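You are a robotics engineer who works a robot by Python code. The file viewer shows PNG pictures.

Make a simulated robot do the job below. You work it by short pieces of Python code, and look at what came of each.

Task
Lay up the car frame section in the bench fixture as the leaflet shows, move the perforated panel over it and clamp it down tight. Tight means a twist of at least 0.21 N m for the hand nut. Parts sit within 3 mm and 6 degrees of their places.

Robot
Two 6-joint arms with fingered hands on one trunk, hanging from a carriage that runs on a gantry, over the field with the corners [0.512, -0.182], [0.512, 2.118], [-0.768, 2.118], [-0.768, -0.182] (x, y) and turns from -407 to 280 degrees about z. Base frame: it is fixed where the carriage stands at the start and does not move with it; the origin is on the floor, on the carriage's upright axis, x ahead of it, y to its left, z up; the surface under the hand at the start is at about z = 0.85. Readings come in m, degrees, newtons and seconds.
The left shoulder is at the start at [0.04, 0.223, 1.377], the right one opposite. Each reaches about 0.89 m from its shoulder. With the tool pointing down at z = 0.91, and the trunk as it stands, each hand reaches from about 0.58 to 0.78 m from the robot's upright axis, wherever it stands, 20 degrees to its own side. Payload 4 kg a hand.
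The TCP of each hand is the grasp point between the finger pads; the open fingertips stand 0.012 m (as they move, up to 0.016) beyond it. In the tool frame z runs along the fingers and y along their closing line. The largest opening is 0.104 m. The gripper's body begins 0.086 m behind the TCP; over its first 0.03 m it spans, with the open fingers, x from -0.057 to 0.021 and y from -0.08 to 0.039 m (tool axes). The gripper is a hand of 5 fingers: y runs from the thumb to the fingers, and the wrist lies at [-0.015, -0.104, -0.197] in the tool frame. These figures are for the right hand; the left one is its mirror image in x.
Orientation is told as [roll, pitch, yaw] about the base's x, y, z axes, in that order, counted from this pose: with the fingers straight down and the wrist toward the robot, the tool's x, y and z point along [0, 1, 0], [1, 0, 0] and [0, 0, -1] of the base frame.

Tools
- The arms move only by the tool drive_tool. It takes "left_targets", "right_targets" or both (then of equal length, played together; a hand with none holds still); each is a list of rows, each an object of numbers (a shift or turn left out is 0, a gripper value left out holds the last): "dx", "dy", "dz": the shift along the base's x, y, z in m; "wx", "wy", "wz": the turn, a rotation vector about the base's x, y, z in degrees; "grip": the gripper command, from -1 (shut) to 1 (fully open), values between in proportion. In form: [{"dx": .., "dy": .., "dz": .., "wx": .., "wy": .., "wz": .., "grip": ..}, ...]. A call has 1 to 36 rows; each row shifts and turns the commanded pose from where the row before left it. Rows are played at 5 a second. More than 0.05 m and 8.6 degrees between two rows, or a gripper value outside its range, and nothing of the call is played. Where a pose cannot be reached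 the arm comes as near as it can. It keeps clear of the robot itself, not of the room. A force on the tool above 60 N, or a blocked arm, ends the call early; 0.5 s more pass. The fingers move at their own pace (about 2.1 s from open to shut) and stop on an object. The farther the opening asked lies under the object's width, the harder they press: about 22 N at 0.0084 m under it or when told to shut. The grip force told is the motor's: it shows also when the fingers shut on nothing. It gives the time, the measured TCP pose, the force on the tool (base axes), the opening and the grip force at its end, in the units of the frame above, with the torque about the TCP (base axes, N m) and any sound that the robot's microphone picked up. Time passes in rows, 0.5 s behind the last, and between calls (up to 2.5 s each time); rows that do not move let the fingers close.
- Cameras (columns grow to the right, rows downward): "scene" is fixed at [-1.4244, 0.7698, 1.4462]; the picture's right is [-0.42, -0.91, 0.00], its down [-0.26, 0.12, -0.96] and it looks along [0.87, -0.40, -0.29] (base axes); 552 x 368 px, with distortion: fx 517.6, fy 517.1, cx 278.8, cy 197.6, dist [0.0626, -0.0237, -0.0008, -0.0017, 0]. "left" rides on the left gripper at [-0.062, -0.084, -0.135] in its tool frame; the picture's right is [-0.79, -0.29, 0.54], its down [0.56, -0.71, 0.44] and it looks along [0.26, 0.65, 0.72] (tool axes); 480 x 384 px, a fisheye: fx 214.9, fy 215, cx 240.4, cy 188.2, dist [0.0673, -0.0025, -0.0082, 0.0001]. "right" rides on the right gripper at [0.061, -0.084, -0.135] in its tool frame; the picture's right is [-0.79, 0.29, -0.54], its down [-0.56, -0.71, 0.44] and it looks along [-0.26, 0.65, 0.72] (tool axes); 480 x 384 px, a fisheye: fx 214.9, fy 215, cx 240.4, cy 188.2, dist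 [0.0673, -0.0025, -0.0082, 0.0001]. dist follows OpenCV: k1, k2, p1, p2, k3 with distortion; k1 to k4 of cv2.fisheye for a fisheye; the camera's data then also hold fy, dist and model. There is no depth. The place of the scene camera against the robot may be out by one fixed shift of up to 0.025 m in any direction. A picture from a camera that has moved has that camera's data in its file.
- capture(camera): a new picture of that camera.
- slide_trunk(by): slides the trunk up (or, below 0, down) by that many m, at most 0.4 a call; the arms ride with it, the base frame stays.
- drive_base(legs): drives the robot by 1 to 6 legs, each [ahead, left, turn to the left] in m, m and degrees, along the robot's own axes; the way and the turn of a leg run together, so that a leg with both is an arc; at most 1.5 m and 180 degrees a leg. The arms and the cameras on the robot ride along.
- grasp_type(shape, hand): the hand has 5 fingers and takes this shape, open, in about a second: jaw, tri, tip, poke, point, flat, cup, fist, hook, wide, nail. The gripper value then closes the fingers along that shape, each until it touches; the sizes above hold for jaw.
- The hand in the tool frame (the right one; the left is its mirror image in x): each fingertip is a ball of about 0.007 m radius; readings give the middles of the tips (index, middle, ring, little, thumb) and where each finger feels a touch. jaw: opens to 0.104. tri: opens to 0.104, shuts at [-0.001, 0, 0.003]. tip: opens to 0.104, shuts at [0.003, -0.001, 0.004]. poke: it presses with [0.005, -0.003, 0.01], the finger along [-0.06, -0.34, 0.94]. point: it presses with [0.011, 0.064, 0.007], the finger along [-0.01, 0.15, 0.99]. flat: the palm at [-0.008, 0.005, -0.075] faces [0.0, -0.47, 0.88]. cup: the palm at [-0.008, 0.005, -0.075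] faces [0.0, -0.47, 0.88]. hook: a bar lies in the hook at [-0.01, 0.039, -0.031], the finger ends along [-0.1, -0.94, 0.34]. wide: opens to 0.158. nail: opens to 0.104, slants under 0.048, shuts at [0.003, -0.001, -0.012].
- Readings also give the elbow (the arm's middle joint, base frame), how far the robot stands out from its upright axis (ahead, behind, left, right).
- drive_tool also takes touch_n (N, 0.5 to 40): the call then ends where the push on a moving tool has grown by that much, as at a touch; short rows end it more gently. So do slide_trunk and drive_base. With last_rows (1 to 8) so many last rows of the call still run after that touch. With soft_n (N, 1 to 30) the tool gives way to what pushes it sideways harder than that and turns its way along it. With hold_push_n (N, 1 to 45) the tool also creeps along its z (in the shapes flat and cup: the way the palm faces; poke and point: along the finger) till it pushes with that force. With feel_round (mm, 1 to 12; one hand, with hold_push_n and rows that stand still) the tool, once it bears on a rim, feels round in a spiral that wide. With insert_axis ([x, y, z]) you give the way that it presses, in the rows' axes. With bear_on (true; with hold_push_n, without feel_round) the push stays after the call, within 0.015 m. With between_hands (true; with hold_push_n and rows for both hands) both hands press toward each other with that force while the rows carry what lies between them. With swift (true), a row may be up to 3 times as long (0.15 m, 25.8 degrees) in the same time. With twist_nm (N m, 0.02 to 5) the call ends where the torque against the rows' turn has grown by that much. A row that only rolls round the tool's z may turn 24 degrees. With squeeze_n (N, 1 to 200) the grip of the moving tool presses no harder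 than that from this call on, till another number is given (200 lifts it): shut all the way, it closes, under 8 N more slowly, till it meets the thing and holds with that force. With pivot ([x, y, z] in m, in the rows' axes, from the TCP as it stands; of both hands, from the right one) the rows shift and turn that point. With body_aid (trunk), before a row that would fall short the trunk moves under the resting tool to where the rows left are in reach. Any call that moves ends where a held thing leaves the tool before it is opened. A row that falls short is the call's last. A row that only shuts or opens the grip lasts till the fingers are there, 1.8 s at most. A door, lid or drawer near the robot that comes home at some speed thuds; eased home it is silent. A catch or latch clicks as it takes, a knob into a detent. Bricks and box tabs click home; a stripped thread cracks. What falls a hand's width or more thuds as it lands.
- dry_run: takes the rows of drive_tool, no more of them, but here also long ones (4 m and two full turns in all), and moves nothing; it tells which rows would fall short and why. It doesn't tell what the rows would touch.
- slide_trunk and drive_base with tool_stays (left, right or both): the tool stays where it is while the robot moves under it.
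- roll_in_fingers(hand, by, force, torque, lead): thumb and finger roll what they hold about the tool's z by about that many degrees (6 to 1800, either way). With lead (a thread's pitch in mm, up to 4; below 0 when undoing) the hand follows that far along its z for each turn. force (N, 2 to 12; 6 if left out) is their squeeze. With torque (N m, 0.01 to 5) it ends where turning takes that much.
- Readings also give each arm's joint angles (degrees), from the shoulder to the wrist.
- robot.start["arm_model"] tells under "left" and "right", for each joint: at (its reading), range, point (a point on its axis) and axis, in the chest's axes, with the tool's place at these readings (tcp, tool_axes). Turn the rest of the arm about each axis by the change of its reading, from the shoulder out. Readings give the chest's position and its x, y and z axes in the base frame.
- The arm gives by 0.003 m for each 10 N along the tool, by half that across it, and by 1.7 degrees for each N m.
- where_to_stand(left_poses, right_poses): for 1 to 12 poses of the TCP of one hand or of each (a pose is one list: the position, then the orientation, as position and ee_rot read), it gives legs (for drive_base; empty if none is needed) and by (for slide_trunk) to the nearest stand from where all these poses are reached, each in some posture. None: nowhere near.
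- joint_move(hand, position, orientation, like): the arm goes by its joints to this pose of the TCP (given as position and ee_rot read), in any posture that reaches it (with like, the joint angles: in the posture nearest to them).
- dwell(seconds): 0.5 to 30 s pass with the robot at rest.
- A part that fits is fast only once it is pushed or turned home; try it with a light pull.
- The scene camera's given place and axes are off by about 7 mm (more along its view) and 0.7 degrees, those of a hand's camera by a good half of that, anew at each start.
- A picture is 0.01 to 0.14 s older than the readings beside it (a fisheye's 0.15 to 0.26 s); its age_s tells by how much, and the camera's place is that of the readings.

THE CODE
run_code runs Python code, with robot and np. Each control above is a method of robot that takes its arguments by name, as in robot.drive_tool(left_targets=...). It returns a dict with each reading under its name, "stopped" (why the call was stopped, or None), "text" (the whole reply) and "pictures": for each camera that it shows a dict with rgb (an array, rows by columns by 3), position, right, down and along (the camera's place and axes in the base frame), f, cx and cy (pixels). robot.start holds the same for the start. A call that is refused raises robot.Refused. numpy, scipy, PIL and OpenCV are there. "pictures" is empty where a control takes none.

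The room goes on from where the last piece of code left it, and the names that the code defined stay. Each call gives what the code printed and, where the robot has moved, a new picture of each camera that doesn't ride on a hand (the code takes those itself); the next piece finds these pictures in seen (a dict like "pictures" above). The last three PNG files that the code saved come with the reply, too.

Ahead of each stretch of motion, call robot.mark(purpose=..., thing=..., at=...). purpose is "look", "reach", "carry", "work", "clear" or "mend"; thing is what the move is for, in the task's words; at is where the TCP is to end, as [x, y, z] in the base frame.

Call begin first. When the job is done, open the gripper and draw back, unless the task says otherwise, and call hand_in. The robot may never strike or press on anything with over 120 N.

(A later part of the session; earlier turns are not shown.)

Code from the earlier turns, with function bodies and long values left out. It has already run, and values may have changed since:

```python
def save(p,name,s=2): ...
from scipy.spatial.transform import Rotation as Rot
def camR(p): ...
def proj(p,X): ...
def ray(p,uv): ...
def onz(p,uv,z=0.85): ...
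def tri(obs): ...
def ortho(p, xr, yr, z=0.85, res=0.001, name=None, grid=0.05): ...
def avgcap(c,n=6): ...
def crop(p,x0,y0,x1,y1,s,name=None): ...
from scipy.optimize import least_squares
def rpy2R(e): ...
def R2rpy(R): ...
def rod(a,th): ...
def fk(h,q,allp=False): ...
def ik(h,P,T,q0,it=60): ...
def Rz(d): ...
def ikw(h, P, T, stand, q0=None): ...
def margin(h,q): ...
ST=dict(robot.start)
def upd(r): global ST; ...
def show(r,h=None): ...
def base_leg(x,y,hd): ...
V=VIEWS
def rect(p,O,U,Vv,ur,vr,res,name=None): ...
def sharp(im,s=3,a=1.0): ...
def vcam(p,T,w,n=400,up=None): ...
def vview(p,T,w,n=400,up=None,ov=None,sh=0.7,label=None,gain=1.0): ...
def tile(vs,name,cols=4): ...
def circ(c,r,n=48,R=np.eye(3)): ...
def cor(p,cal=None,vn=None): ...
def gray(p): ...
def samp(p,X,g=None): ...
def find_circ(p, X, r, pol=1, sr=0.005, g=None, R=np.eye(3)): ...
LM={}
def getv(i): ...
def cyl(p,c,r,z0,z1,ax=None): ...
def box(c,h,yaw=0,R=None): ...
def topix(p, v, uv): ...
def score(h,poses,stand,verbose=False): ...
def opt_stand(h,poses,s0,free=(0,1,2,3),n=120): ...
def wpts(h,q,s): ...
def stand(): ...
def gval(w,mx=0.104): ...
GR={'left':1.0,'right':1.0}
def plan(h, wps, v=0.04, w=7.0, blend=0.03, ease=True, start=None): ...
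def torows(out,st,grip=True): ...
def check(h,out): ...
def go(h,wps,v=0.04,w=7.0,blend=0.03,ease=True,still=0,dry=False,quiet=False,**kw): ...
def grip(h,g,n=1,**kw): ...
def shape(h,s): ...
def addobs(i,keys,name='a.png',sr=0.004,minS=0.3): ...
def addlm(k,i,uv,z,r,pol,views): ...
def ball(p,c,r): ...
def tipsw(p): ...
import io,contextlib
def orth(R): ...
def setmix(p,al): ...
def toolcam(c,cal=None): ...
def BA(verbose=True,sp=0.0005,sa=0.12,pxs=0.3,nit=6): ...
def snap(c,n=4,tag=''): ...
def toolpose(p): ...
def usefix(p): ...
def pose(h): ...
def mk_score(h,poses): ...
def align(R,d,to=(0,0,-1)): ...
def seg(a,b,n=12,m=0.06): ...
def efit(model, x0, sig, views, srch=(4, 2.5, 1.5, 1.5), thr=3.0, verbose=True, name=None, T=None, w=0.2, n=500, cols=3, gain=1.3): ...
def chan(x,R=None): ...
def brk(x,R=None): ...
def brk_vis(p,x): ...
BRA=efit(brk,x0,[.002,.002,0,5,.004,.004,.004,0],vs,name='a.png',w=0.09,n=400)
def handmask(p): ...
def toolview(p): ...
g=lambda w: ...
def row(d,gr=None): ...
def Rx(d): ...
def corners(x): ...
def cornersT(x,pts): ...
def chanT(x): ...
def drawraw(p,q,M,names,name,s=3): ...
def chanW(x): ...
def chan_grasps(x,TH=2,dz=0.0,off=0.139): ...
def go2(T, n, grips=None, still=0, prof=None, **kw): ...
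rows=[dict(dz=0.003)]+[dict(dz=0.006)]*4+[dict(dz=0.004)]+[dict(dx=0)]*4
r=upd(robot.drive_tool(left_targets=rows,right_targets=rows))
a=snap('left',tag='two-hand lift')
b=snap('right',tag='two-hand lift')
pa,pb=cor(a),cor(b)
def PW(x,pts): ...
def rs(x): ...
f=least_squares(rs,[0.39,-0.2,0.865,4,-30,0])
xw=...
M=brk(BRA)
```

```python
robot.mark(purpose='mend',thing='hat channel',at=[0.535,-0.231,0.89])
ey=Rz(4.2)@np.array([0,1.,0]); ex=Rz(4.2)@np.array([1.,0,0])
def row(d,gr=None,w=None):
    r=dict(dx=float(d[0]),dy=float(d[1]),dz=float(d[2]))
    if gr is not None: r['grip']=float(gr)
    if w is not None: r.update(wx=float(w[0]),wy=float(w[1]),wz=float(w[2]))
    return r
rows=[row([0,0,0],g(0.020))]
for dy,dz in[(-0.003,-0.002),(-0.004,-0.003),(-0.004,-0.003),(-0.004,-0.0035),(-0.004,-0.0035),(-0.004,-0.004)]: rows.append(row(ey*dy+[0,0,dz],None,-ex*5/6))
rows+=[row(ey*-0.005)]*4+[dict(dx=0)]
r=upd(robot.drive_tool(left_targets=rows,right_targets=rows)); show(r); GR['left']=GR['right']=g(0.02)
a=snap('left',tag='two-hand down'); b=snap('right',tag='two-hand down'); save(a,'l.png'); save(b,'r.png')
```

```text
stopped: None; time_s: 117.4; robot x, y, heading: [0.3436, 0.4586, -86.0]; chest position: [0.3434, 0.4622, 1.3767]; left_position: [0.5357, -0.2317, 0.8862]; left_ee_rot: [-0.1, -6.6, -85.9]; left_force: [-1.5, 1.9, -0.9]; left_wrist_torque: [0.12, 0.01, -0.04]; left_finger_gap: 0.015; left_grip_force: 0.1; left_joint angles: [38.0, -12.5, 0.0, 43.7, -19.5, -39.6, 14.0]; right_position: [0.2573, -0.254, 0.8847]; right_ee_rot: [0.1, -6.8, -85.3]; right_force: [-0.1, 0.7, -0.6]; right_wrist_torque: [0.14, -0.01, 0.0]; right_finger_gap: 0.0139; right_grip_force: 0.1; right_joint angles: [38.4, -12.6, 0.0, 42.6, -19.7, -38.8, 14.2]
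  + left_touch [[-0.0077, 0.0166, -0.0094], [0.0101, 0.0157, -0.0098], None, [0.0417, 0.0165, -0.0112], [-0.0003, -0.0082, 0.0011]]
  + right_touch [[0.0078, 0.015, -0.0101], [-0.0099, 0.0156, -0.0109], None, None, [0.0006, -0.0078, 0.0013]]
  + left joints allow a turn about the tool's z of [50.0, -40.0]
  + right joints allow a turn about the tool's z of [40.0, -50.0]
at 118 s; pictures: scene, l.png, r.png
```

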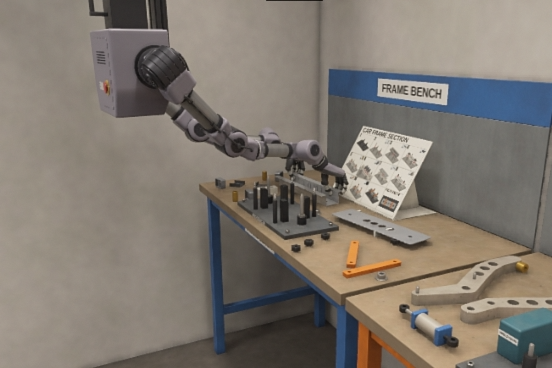

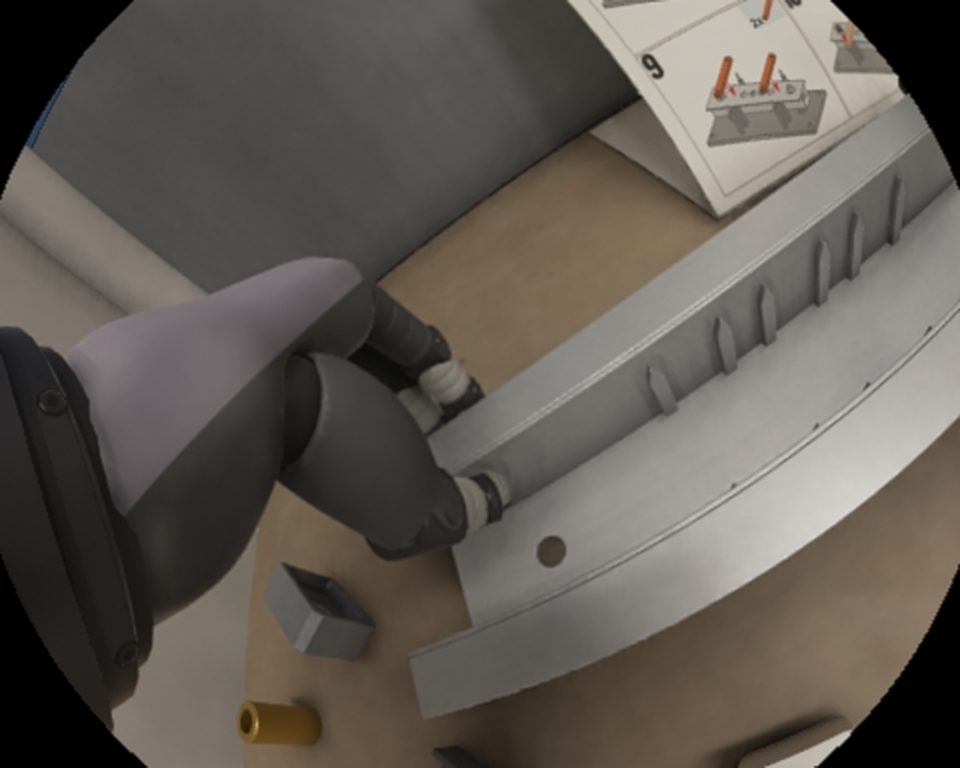

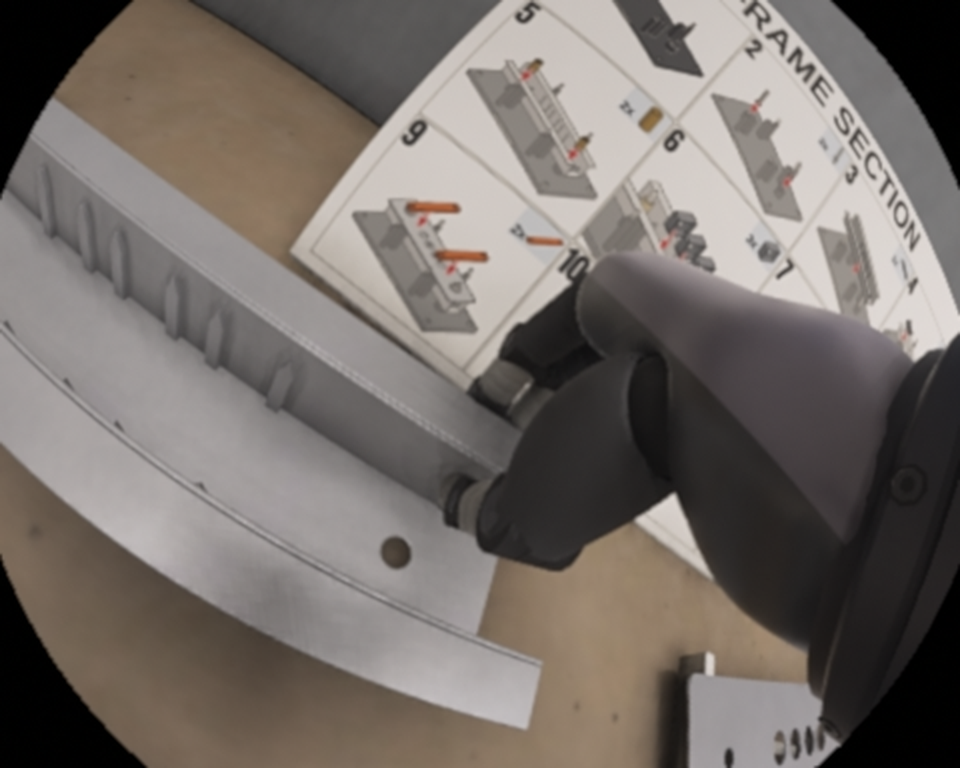

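```python
rows=[row([0,0,0],g(0.06)),row([0,0,0.008]),row([0,0,0.014]),row(ey*0.005+[0,0,0.012],g(0.08)),row(ey*0.012+[0,0,0.004],g(0.105)),row(ey*0.012,g(0.132)),row(ey*0.004),dict(dx=0),dict(dx=0)]
r=upd(robot.drive_tool(left_targets=rows,right_targets=rows)); show(r); GR['left']=GR['right']=g(0.132)
a=snap('left',tag='two-hand above'); b=snap('right',tag='two-hand above')
ts=addobs(a['id'],['slvA','brA','sp3','sp4'],None)+addobs(b['id'],['colA','panL','sp8','sp9','sp3','sp4'],None); tile(ts,'b.png',8); BA(False); usefix(a); usefix(b)
pa,pb=cor(a),cor(b)
xw=efit(chanW,[0.3945,-0.2,0.8495,4.2,0,0],[.005,.005,0.0005,2,0.3,0.1],[(pa,['outbN','outF','holeL','holeR']),(pb,['outbN','outF','holeR','holeL'])],srch=(8,5,3,2,1.5),name='a.png',w=0.45,n=600)
```

```text
stopped: None; time_s: 121.0; robot x, y, heading: [0.3436, 0.4586, -86.0]; chest position: [0.3435, 0.4618, 1.3767]; left_position: [0.5332, -0.2001, 0.9245]; left_ee_rot: [-0.2, -6.9, -85.8]; left_force: [-0.3, -0.2, 0.6]; left_wrist_torque: [0.02, -0.05, 0.0]; left_finger_gap: 0.1264; left_grip_force: 0.0; left_joint angles: [29.9, -14.8, 0.0, 64.5, -18.2, -51.5, 8.0]; right_position: [0.2549, -0.221, 0.9231]; right_ee_rot: [0.1, -6.9, -85.4]; right_force: [0.2, -0.9, -0.4]; right_wrist_torque: [0.0, 0.0, 0.03]; right_finger_gap: 0.1303; right_grip_force: 0.1; right_joint angles: [30.0, -14.9, 0.0, 64.0, -18.2, -51.1, 7.8]
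  + left_mean force [-0.06, 0.03, -0.07]
  + right_mean force [-0.02, -0.06, 0.03]
  + left joints allow a turn about the tool's z of [80.0, 0.0]
  + right joints allow a turn about the tool's z of [0.0, -80.0]
colA out
left [ 2.58  1.45 -0.59  0.31  0.31 -0.08] sd [0.43 0.43 0.55 0.06 0.06 0.05]
right [ 2.18  1.78  4.38  0.03 -0.11 -0.14] sd [0.65 0.52 0.66 0.1  0.09 0.07]
v 54 [-0.07  0.29  0.31  0.04 -0.03 -0.09] n 3 rms 0.12 []
v 55 [-0.28 -0.12 -0.18 -0.02  0.01  0.  ] n 5 rms 0.07 []
bossL [0.306  0.0028 0.8951] [0.3 0.4 0.9] 5
bossR [0.0364 0.0026 0.8951] [0.4 0.5 0.9] 4
sp1 [0.569  0.021  0.8506] [0.4 0.4 0.7] 6
true pose [ 0.5328 -0.1999  0.9243] [ -0.0996  -6.837  -85.8585] read [0.5332, -0.2001, 0.9245] [-0.2, -6.9, -85.8]
true pose [ 0.2548 -0.2214  0.9229] [ -0.0084  -6.9028 -85.4201] read [0.2549, -0.221, 0.9231] [0.1, -6.9, -85.4]
fit [ 0.3942 -0.2104  0.8497  3.7417 -4.26    0.6639] n 108 med px 0.17
at 121 s; pictures: scene, b.png, a.png
```

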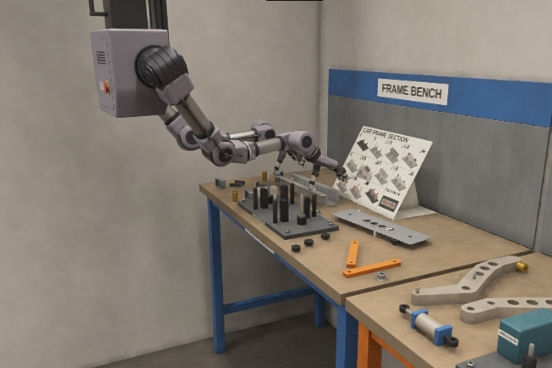

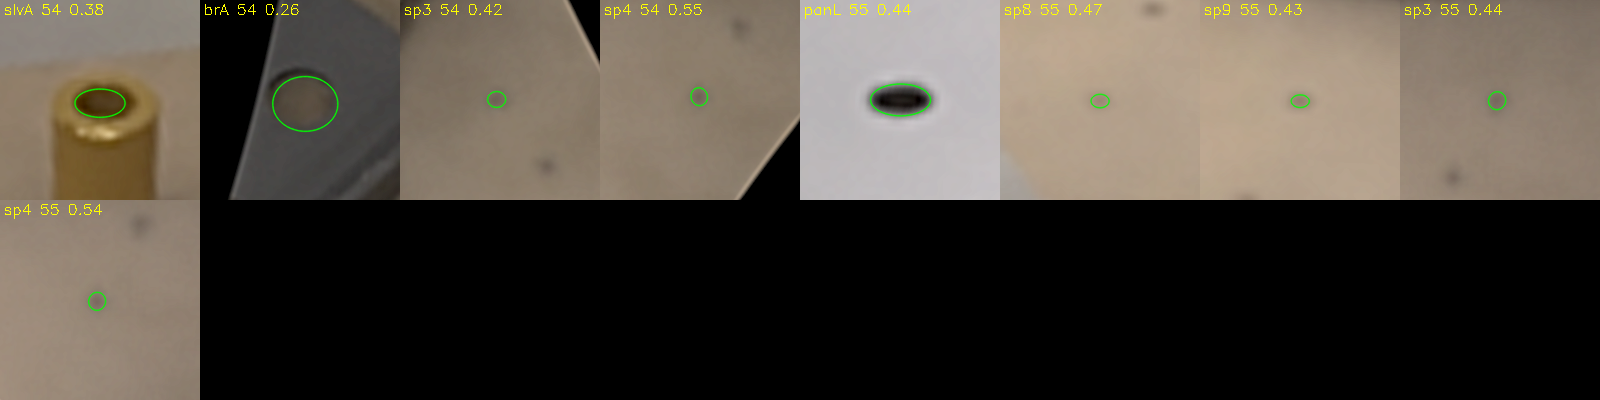

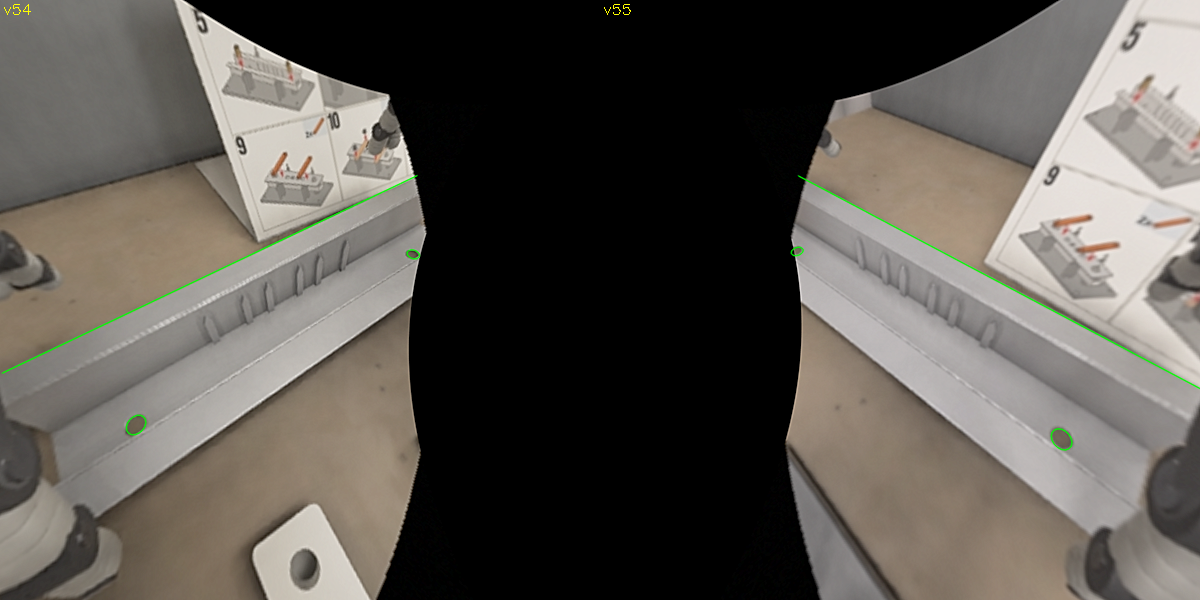

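```python
xw=efit(chanW,[0.3942,-0.2100,0.8495,4.0,0,0],[.005,.005,0.0005,2,0.5,0.1],[(pa,['outbN','outF','holeL','holeR']),(pb,['outbN','outF','holeR','holeL'])],srch=(4,3,2,1.5))
M=chanW(xw); drawraw(a,pa,M,['outbN','outF','holeL','holeR'],'a.png',2); drawraw(b,pb,M,['outbN','outF','holeL','holeR'],'b.png',2)
```

```text
fit [ 0.3943 -0.2106  0.8495  4.1702  0.0403  0.2252] n 120 med px 0.19
at 121 s; pictures: a.png, b.png
```

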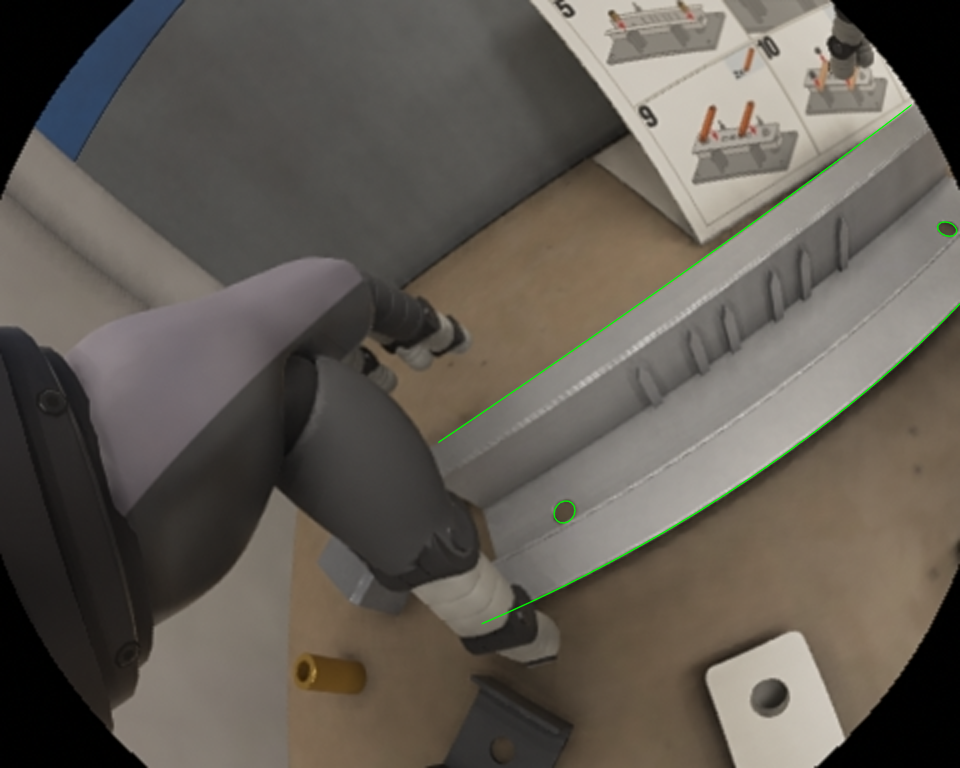

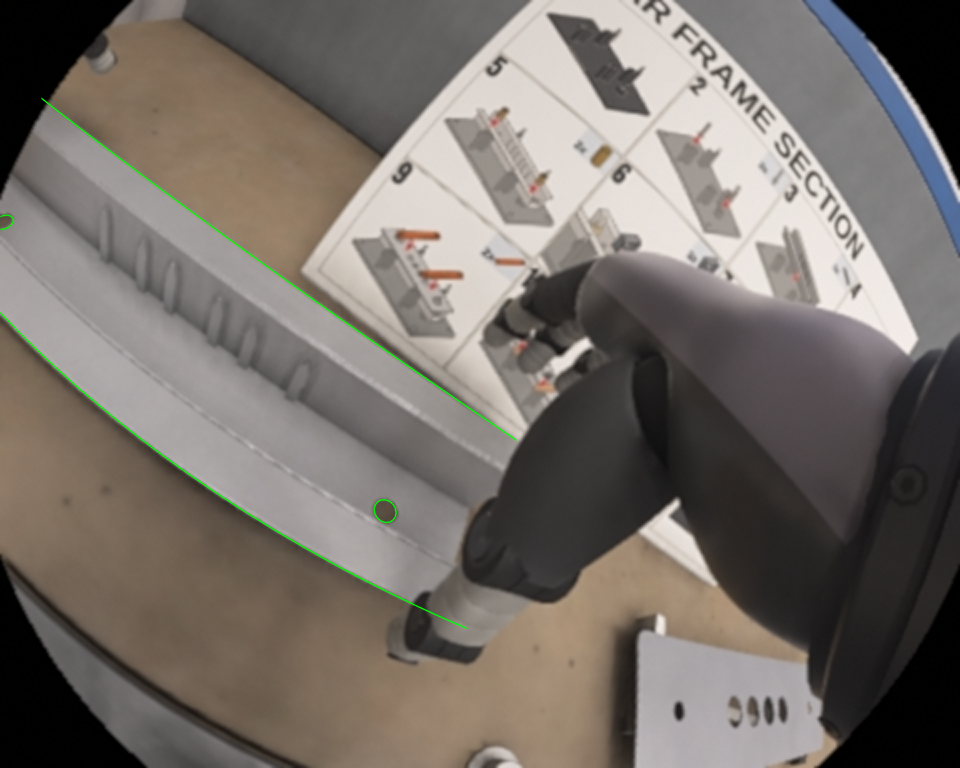

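```python
def chan_grasps(x,TH=8.5,off=0.138,ty=0.006,tz=-0.0235):
    Rg=Rz(x[3])@Rx(-TH)@rpy2R([0,0,-90]); out={}
    for h,s in(('left',1),('right',-1)):
        fc=np.array(x[:3])+Rz(x[3])@[s*off,0,0.0453]; out[h]=fc-Rg@[0,ty,tz]
    return out,Rg
G,Rg=chan_grasps([xw[0],xw[1],0.8498,xw[3]]); print(G)
robot.mark(purpose='mend',thing='hat channel',at=[float(v) for v in G['left']])
r=go2({h:(G[h],Rg) for h in G},10,touch_n=5)
print(r['left_fingertips'],r['right_fingertips'])
if r['stopped'] is None:
    rows=[dict(grip=g(0.07))]+[dict(dx=0)]*9
    r=upd(robot.drive_tool(left_targets=rows,right_targets=rows)); GR['left']=GR['right']=g(0.07); show(r); print(r['left_fingertips'],r['right_fingertips'])
a=snap('left',tag='two-hand grip'); b=snap('right',tag='two-hand grip'); save(a,'l.png'); save(b,'r.png')
```

```text
{'left': array([ 0.5317, -0.1981,  0.871 ]), 'right': array([ 0.2565, -0.2182,  0.871 ])}
check: rows 10 margin 8 err 0.0000 maxx 0.57 elbow z 1.10 wrist 40 [ 29. -14.   0.  55. -21. -40.  12.]
check: rows 10 margin 8 err 0.0000 maxx 0.25 elbow z 1.10 wrist 40 [ 29. -14.   0.  55. -21. -40.  13.]
stopped: None; time_s: 123.6; robot x, y, heading: [0.3436, 0.4586, -86.0]; chest position: [0.3434, 0.4619, 1.3767]; left_position: [0.5319, -0.1972, 0.8715]; left_ee_rot: [0.1, -8.6, -85.9]; left_force: [0.6, -0.2, 0.2]; left_wrist_torque: [0.02, 0.02, -0.01]; left_finger_gap: 0.1316; left_grip_force: 0.1; left_joint angles: [28.8, -13.8, 0.0, 55.4, -20.7, -40.0, 12.0]; right_position: [0.2574, -0.2185, 0.871]; right_ee_rot: [-0.2, -8.3, -85.9]; right_force: [-0.4, -0.2, -0.7]; right_wrist_torque: [-0.01, 0.01, 0.0]; right_finger_gap: 0.1311; right_grip_force: 0.0; right_joint angles: [29.1, -14.1, 0.0, 54.4, -22.0, -39.7, 13.1]
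  + left joints allow a turn about the tool's z of [70.0, -10.0]
  + right joints allow a turn about the tool's z of [10.0, -70.0]
[[-0.0114, 0.0718, -0.0062], [0.0091, 0.0726, -0.0055], [0.0333, 0.073, -0.0084], [0.0579, 0.068, -0.0277], [0.0002, -0.0728, -0.0051]] [[0.0128, 0.0733, -0.0054], [-0.0098, 0.0735, -0.0051], [-0.0321, 0.0727, -0.0076], [-0.0574, 0.0661, -0.0264], [-0.0008, -0.0718, -0.0044]]
stopped: None; time_s: 126.7; robot x, y, heading: [0.3436, 0.4586, -86.0]; chest position: [0.3441, 0.4608, 1.3787]; left_position: [0.5315, -0.1993, 0.8778]; left_ee_rot: [-0.3, -9.6, -85.9]; left_force: [-2.2, 4.7, 10.9]; left_wrist_torque: [-0.34, 0.21, -0.17]; left_finger_gap: 0.1008; left_grip_force: 22.1; left_joint angles: [28.4, -13.8, 0.0, 56.7, -19.9, -39.9, 11.3]; right_position: [0.259, -0.2182, 0.8737]; right_ee_rot: [0.0, -9.0, -85.8]; right_force: [0.1, 1.7, 4.7]; right_wrist_torque: [-0.29, -0.15, 0.02]; right_finger_gap: 0.0882; right_grip_force: 22.8; right_joint angles: [28.8, -14.1, 0.0, 55.1, -21.5, -39.4, 12.6]
  + left_mean force [-0.53, 1.25, 6.77]
  + left_touch [[-0.0105, 0.0521, -0.0089], [0.0097, 0.0517, -0.0081], [0.0306, 0.0523, -0.0083], None, [-0.0014, -0.046, -0.0279]]
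  + right_mean force [-0.17, 0.75, 3.23]
  + right_touch [[0.0109, 0.0533, -0.0138], [-0.0099, 0.0522, -0.013], [-0.031, 0.0523, -0.0131], None, [0.0021, -0.0456, -0.0308]]
  + left joints allow a turn about the tool's z of [70.0, -10.0]
  + right joints allow a turn about the tool's z of [10.0, -70.0]
[[-0.0108, 0.0608, 0.0022], [0.0107, 0.0497, 0.0046], [0.0312, 0.0535, -0.0001], [0.0535, 0.0479, -0.0152], [-0.0005, -0.0596, 0.0016]] [[0.0104, 0.0622, 0.0008], [-0.01, 0.0458, 0.0031], [-0.0308, 0.0533, -0.0002], [-0.0526, 0.0426, -0.0126], [-0.0005, -0.055, 0.0023]]
at 127 s; pictures: scene, l.png, r.png
```

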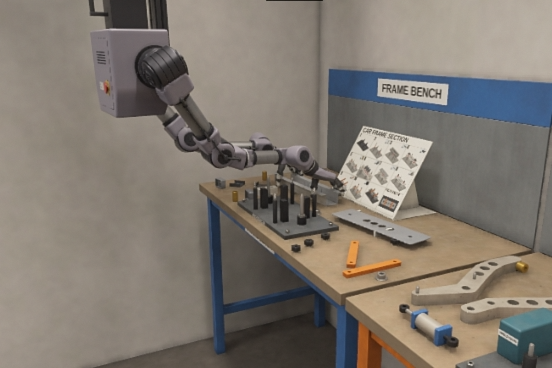

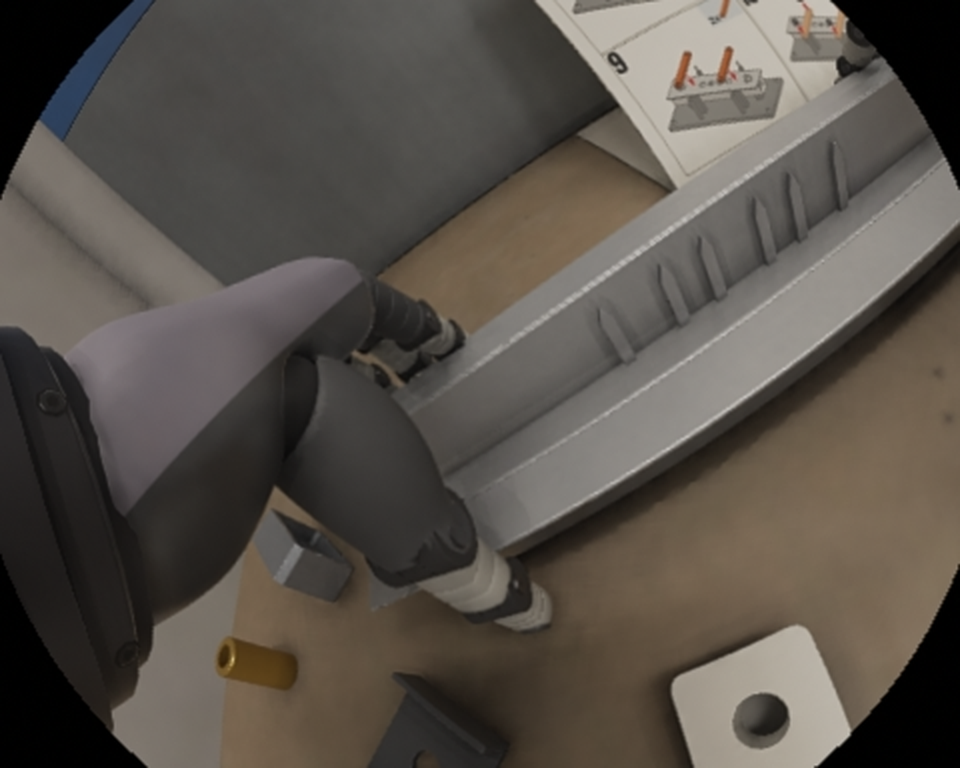

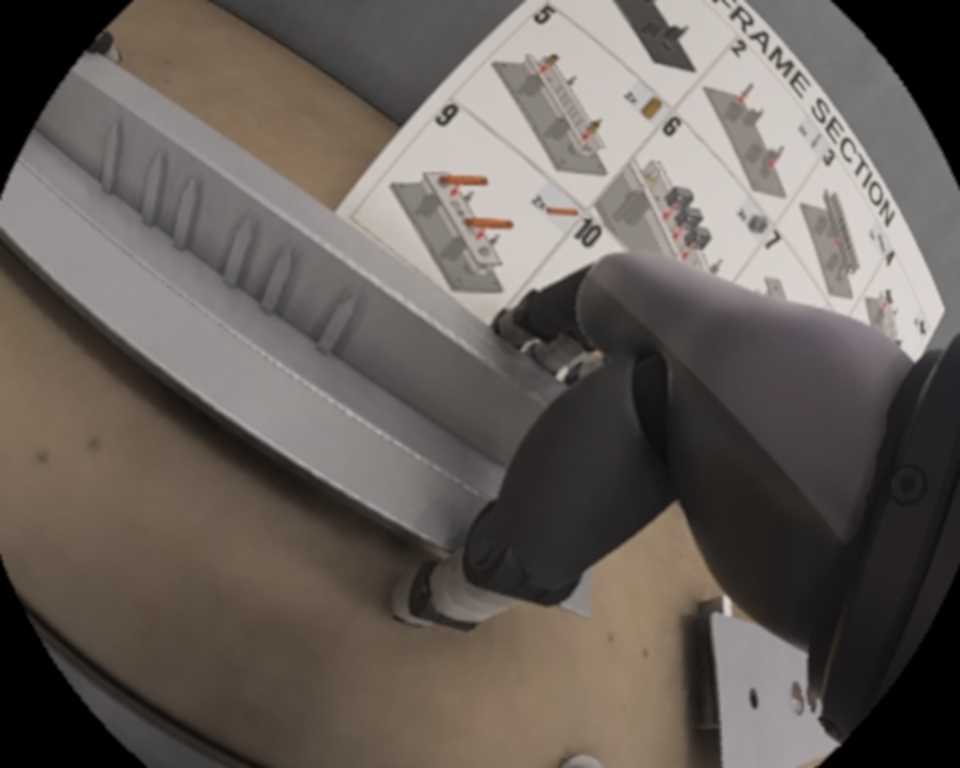

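```python
robot.mark(purpose='carry',thing='hat channel',at=[0.31,0.003,0.922])
rows=[dict(dz=0.002)]+[dict(dz=0.003)]*6+[dict(dz=0.002)]+[dict(dx=0)]*5
r=upd(robot.drive_tool(left_targets=rows,right_targets=rows)); show(r); print(r['left_fingertips'],r['right_fingertips'])
a=snap('left',tag='two-hand lift'); b=snap('right',tag='two-hand lift'); save(a,'l.png'); save(b,'r.png')
```

```text
stopped: None; time_s: 129.8; robot x, y, heading: [0.3436, 0.4586, -86.0]; chest position: [0.3437, 0.4641, 1.377]; left_position: [0.5327, -0.1967, 0.8911]; left_ee_rot: [-0.1, -8.8, -86.3]; left_force: [-2.0, 0.2, -5.5]; left_wrist_torque: [-0.15, 0.09, -0.13]; left_finger_gap: 0.0952; left_grip_force: 22.3; left_joint angles: [28.3, -14.2, 0.0, 60.1, -19.2, -43.8, 9.6]; right_position: [0.2572, -0.2155, 0.8924]; right_ee_rot: [0.1, -8.1, -85.7]; right_force: [1.6, -0.5, -5.5]; right_wrist_torque: [0.18, -0.15, 0.16]; right_finger_gap: 0.0882; right_grip_force: 21.8; right_joint angles: [28.7, -14.7, 0.0, 59.7, -20.1, -44.5, 10.3]
  + left_mean force [-1.36, 0.01, -5.59]
  + left_touch [[-0.0113, 0.0513, -0.004], [0.0092, 0.0505, -0.0024], [0.0316, 0.0513, -0.0035], None, [-0.0023, -0.0465, -0.0258]]
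  + right_mean force [1.48, -0.04, -5.33]
  + right_touch [[0.0109, 0.0527, -0.01], [-0.0103, 0.0523, -0.0081], [-0.0305, 0.0531, -0.01], None, [0.0022, -0.0451, -0.0304]]
  + left joints allow a turn about the tool's z of [70.0, 0.0]
  + right joints allow a turn about the tool's z of [0.0, -80.0]
[[-0.0107, 0.0595, 0.0026], [0.0097, 0.0521, 0.0057], [0.0312, 0.0548, 0.0008], [0.0535, 0.0479, -0.0152], [-0.0004, -0.0579, 0.0026]] [[0.0113, 0.0603, 0.0016], [-0.0101, 0.0475, 0.0048], [-0.0303, 0.0548, 0.0005], [-0.0526, 0.0426, -0.0126], [0.0016, -0.0532, 0.002]]
at 130 s; pictures: scene, l.png, r.png
```

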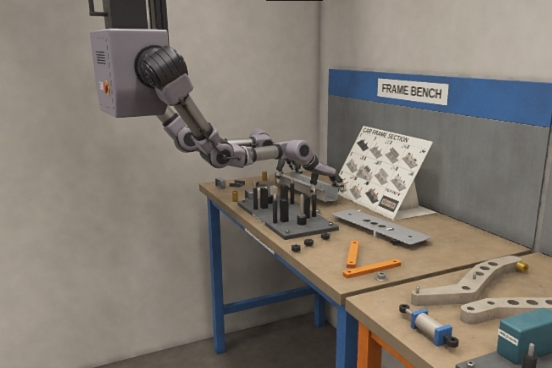

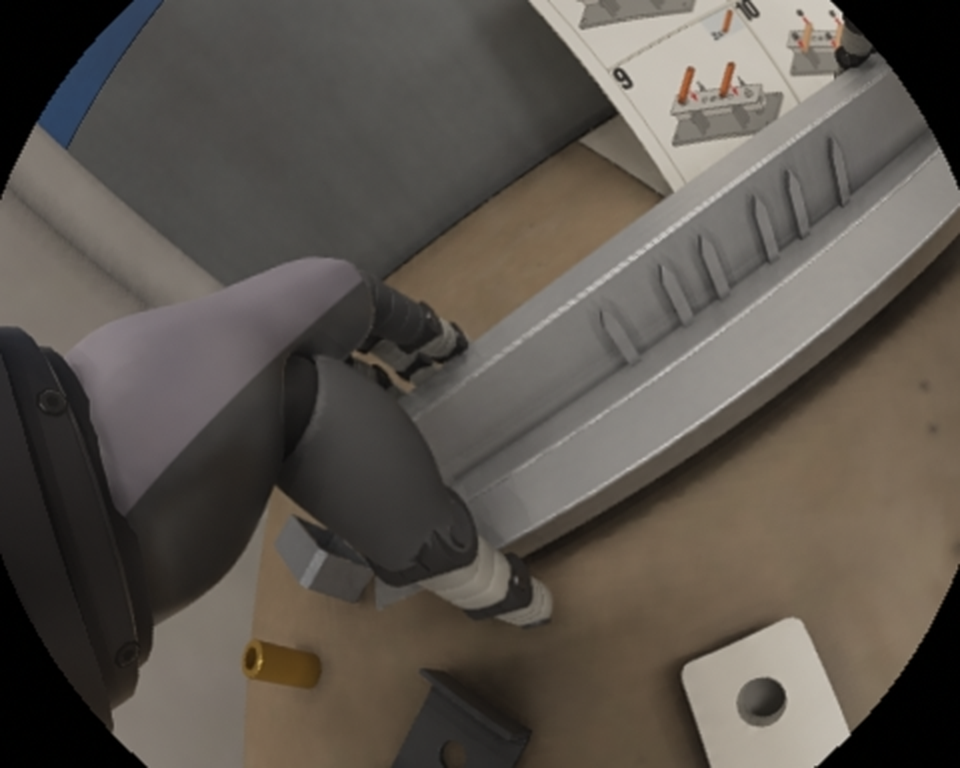

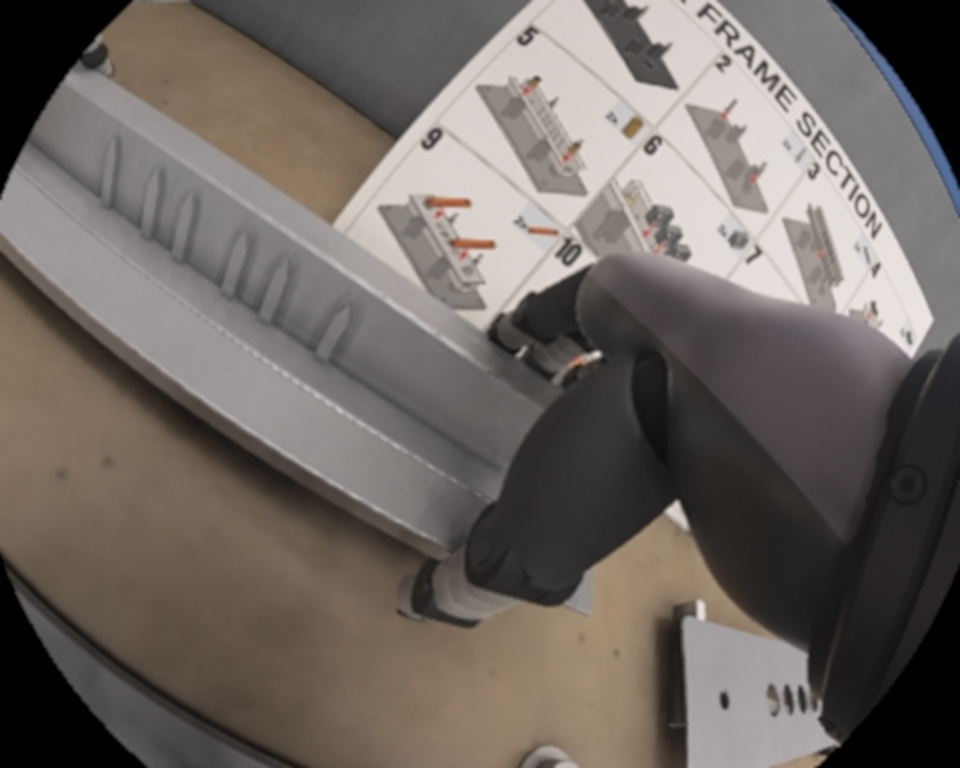

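```python
rows=[dict(dz=d) for d in(0.002,0.004,0.006,0.006,0.004,0.002)]+[dict(dx=0)]*3
r=upd(robot.drive_tool(left_targets=rows,right_targets=rows)); show(r); print(r['left_fingertips'],r['right_fingertips'])
a=snap('left',tag='two-hand lift'); b=snap('right',tag='two-hand lift')
ts=addobs(a['id'],['slvA','brA','sp3','sp4'],None)+addobs(b['id'],['colA','panL','sp8','sp9','sp3','sp4'],None); BA(False); usefix(a); usefix(b)
d=np.abs(a['rgb'].astype(int)-V[a['id']-2]['rgb']); save(a,'l.png')
```

```text
stopped: None; time_s: 131.3; robot x, y, heading: [0.3436, 0.4586, -86.0]; chest position: [0.3437, 0.4641, 1.3769]; left_position: [0.531, -0.1964, 0.9151]; left_ee_rot: [-0.1, -8.8, -86.1]; left_force: [-2.3, -1.2, -6.2]; left_wrist_torque: [-0.23, 0.1, -0.16]; left_finger_gap: 0.0952; left_grip_force: 21.7; left_joint angles: [28.2, -15.0, 0.0, 64.6, -18.9, -48.0, 8.2]; right_position: [0.2569, -0.2161, 0.9091]; right_ee_rot: [0.1, -8.1, -85.6]; right_force: [2.6, 0.5, -5.6]; right_wrist_torque: [0.23, -0.17, 0.16]; right_finger_gap: 0.0885; right_grip_force: 21.3; right_joint angles: [28.5, -15.1, 0.0, 63.3, -19.4, -47.8, 8.8]
  + left_touch [[-0.0114, 0.0504, -0.0026], [0.01, 0.0509, -0.0016], [0.0308, 0.0507, -0.001], None, [-0.0009, -0.0459, -0.0246]]
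  + right_touch [[0.0111, 0.0539, -0.0089], [-0.0106, 0.0522, -0.0074], [-0.0313, 0.0515, -0.0086], None, [0.0016, -0.0447, -0.03]]
  + right hand out of reach, approached as far as the arm can row 5 (row 5: the arm would meet the robot's body; short by 0.004 m and 0.0 degrees)
  + left joints allow a turn about the tool's z of [80.0, 0.0]
  + right joints allow a turn about the tool's z of [0.0, -80.0]
[[-0.0107, 0.0595, 0.0026], [0.0097, 0.0521, 0.0057], [0.0312, 0.0548, 0.0008], [0.0535, 0.0479, -0.0152], [0.0006, -0.0583, 0.0015]] [[0.0113, 0.0603, 0.0016], [-0.0101, 0.0475, 0.0048], [-0.0306, 0.0552, 0.0019], [-0.0526, 0.0426, -0.0126], [0.0015, -0.0522, 0.0015]]
colA out
left [ 2.57  1.46 -0.59  0.31  0.32 -0.07] sd [0.43 0.42 0.53 0.06 0.06 0.05]
right [ 2.31  1.53  4.44 -0.02 -0.11 -0.15] sd [0.63 0.5  0.62 0.09 0.09 0.06]
v 60 [ 0.44  0.52  0.11  0.05 -0.03 -0.1 ] n 4 rms 0.20 []
v 61 [-0.01 -0.24  0.49  0.01  0.04 -0.03] n 5 rms 0.08 []
bossL [0.306  0.0028 0.8951] [0.3 0.3 0.8] 5
bossR [0.0363 0.0026 0.895 ] [0.4 0.4 0.8] 4
sp1 [0.5689 0.0209 0.8506] [0.4 0.4 0.7] 6
true pose [ 0.5308 -0.1966  0.9148] [ -0.0412  -8.7413 -86.1735] read [0.531, -0.1964, 0.9151] [-0.1, -8.8, -86.1]
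true pose [ 0.257  -0.2165  0.9097] [  0.0382  -8.0091 -85.6377] read [0.2569, -0.2161, 0.9091] [0.1, -8.1, -85.6]
at 131 s; pictures: scene, l.png
```

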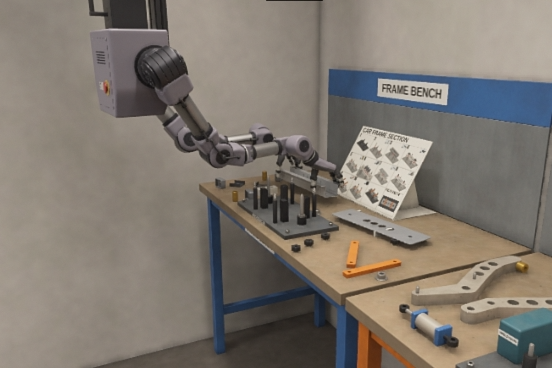

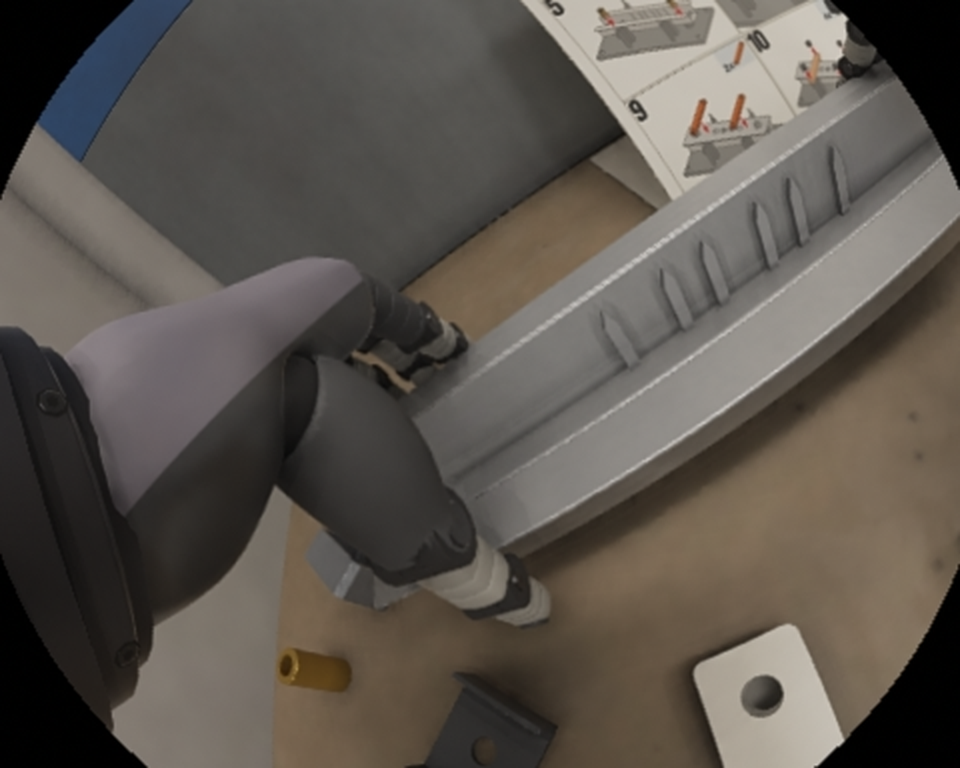

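```python
r=upd(robot.dwell(seconds=1.5)); show(r); print(r['left_fingertips'],r['right_fingertips'])
a2=snap('left',tag='two-hand lift'); b2=snap('right',tag='two-hand lift')
def edgez(p,h):
    # where the far and near flange edges cross the tool plane next to the fingers
    q=toolview(p); s=1 if h=='right' else -1
    def m(x): 
        o={}
        for nm,y,z,dz in(('F',0.0515,x[0],x[1]),('N',-0.046,x[2],x[3])): o[nm]=seg([s*0.03,y,z+dz*0.03],[s*0.12,y,z+dz*0.12],20,0)
        return o
    z0=[-0.004,0,-0.024,0] if h=='left' else [-0.010,0,-0.029,0]
    return efit(m,z0,[.004,.03,.004,.03],[(q,['F','N'])],srch=(5,3,2,1.5),verbose=False)
for i in range(56,len(V)): print(i,V[i]['cam'],(edgez(V[i],V[i]['cam'])*1000).round(1))
```

```text
stopped: None; time_s: 132.8; robot x, y, heading: [0.3436, 0.4586, -86.0]; chest position: [0.3437, 0.4641, 1.377]; left_position: [0.5311, -0.1963, 0.9147]; left_ee_rot: [-0.1, -8.7, -86.3]; left_force: [-3.1, -0.4, -5.9]; left_wrist_torque: [-0.17, -0.02, -0.17]; left_finger_gap: 0.0964; left_grip_force: 21.3; left_joint angles: [28.2, -14.9, 0.0, 64.5, -18.9, -48.0, 8.0]; right_position: [0.2567, -0.2164, 0.9094]; right_ee_rot: [0.1, -8.1, -85.7]; right_force: [2.7, -0.4, -6.2]; right_wrist_torque: [0.14, -0.18, 0.17]; right_finger_gap: 0.0892; right_grip_force: 21.9; right_joint angles: [28.5, -15.1, 0.0, 63.3, -19.5, -47.7, 8.9]
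  + left_mean force [-2.24, -0.11, -6.03]
  + left_touch [[-0.0109, 0.0519, -0.0031], [0.0109, 0.0518, -0.001], [0.0316, 0.0523, -0.0027], None, [-0.002, -0.045, -0.025]]
  + right_mean force [2.18, 0.02, -5.14]
  + right_touch [[0.0105, 0.0526, -0.0091], [-0.0105, 0.0526, -0.0068], [-0.0311, 0.0534, -0.0086], None, [0.0013, -0.0451, -0.0296]]
[[-0.0107, 0.0595, 0.0026], [0.0092, 0.0524, 0.0056], [0.0311, 0.0562, 0.0021], [0.0535, 0.0479, -0.0152], [0.0003, -0.0569, 0.002]] [[0.0113, 0.0603, 0.0016], [-0.0099, 0.049, 0.0048], [-0.0306, 0.0552, 0.0019], [-0.0526, 0.0426, -0.0126], [-0.0001, -0.052, 0.0024]]
56 left [ -9.7   8.2 -26.5   5. ]
57 right [-16.3   9.4 -30.1  -1.9]
58 left [ -4.7 -25.8 -26.9 -41.3]
59 right [-10.6  20.4 -31.3  21.6]
60 left [ -4.2  -3.2 -27.  -11.9]
61 right [-11.    2.  -31.6 -11.4]
62 left [ -4.4  -7.8 -27.4 -20.3]
63 right [-11.1   5.5 -31.8  -7.1]
at 133 s; pictures: scene
```

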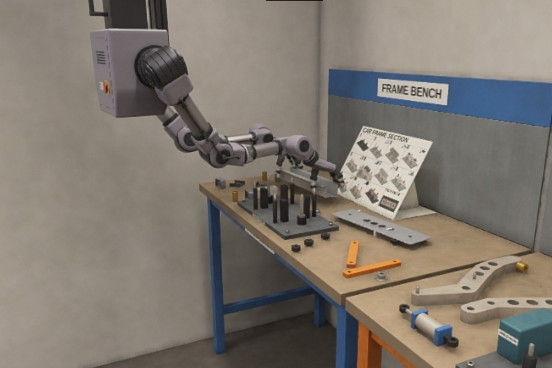

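```python
def chanW(x):
    R=Rz(x[3])@Rot.from_euler('xy',[x[4],x[5]],degrees=True).as_matrix(); M=chan([x[0],x[1],x[2],0,0.36,0.1,0.0458,0.055,0.27],R); P=lambda a,b,h:np.array(x[:3])+R@np.array([a,b,h])
    for e,en in((1,'L'),(-1,'R')):
        M['wall'+en]=seg(P(e*.18,-.0275,0.002),P(e*.18,-.0275,0.0463),8,0.15); M['floorf'+en]=seg(P(e*.18,-.0275,0.002),P(e*.18,-.01,0.002),5,0.2)
    M['botN']=seg(P(-.18,.029,0.0005),P(.18,.029,0.0005),30,0.03)
    for j,u in enumerate((-65,-35,-15,15,35,65)): M['rib%d'%j]=np.array([P(u/1000,-0.0275,0.037),P(u/1000,-0.0245,0.03),P(u/1000,-0.0245,0.002)])
    return M
def fromtouch():
    F=[];N=[]
    for h in('left','right'):
        p,R=pose(h); t=ST[h+'_touch']; F.append(p+R@np.mean([t[j] for j in range(3) if t[j] is not None],0)); N.append(p+R@np.array(t[4]))
    ex=(F[0]+N[0]-F[1]-N[1]); ex/=np.linalg.norm(ex); ey=(N[0]+N[1]-F[0]-F[1]); ey-=ex*(ex@ey); ey/=np.linalg.norm(ey); R=np.array([ex,ey,np.cross(ex,ey)]).T
    c=np.mean(F+N,0)-R@[0,0,0.0448]; e=Rot.from_matrix(R).as_euler('xyz',degrees=True); return np.r_[c,e[2],e[0],e[1]]
for p_ in(a2,b2): pass
addobs(a2['id'],['slvA','brA','sp3','sp4'],None);addobs(b2['id'],['panL','sp8','sp9','sp3','sp4'],None)
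with contextlib.redirect_stdout(io.StringIO()): BA(False)
usefix(a2);usefix(b2)
x0=fromtouch(); print(x0)
xw=efit(chanW,x0,[.001,.002,.002,1,1.5,0.5],[(cor(a2),['outbN','outF','botN']),(cor(b2),['outbN','outF','botN'])],srch=(3,2,1.5))
M=chanW(xw); nm=['outbN','outF','botN']+['rib%d'%j for j in range(6)]; drawraw(a2,cor(a2),M,nm,'a.png',2); drawraw(b2,cor(b2),M,nm,'b.png',2)
FC=(LM['bossL']+LM['bossR'])/2; FY=np.degrees(np.arctan2(*(LM['bossL']-LM['bossR'])[[1,0]])); print(FC,FY)
bx,by,bh=ST['robot x, y, heading']; dth=FY-xw[3]; nb=FC[:2]+(Rz(dth)@np.r_[np.array([bx,by])-xw[:2],0])[:2]; print(nb,bh+dth,base_leg(nb[0],nb[1],bh+dth))
r=upd(robot.slide_trunk(by=0.125)); show(r)
```

```text
true pose [ 0.5307 -0.1968  0.9142] [  0.0002  -8.6764 -86.3019] read [0.5311, -0.1963, 0.9147] [-0.1, -8.7, -86.3]
true pose [ 0.2567 -0.2167  0.9097] [  0.0388  -8.0534 -85.6667] read [0.2567, -0.2164, 0.9094] [0.1, -8.1, -85.7]
[ 0.3933 -0.2046  0.8839  4.1116  4.399   0.145 ]
fit [ 0.3932 -0.2028  0.8858  4.0871  5.4576  0.1028] n 117 med px 0.10
[0.1711 0.0027 0.8951] 0.026690862808655003
[0.1685 0.666 ] -90.06038543966594 [-0.21332426314202266, -0.16794983251931414, -4.060385439665936]
stopped: None; time_s: 134.9; robot x, y, heading: [0.3436, 0.4586, -86.0]; chest position: [0.3446, 0.4625, 1.5012]; left_position: [0.531, -0.1967, 1.0388]; left_ee_rot: [-0.2, -8.7, -86.3]; left_force: [-3.1, 0.5, -5.0]; left_wrist_torque: [-0.12, 0.03, -0.18]; left_finger_gap: 0.0974; left_grip_force: 22.2; left_joint angles: [28.3, -14.9, 0.0, 64.4, -18.9, -48.0, 8.0]; right_position: [0.2564, -0.2164, 1.035]; right_ee_rot: [0.0, -8.1, -85.7]; right_force: [2.3, 1.0, -5.2]; right_wrist_torque: [0.14, -0.16, 0.12]; right_finger_gap: 0.0894; right_grip_force: 21.6; right_joint angles: [28.5, -15.1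, 0.0, 63.2, -19.7, -47.7, 9.1]
  + left_touch [[-0.0107, 0.0519, -0.0034], [0.0096, 0.0506, -0.0013], [0.031, 0.0521, -0.0026], None, [-0.0012, -0.0455, -0.0249]]
  + right_touch [[0.0104, 0.0527, -0.0087], [-0.0099, 0.052, -0.0071], [-0.0309, 0.0529, -0.0097], None, [0.002, -0.0455, -0.0306]]
at 135 s; pictures: scene, a.png, b.png
```

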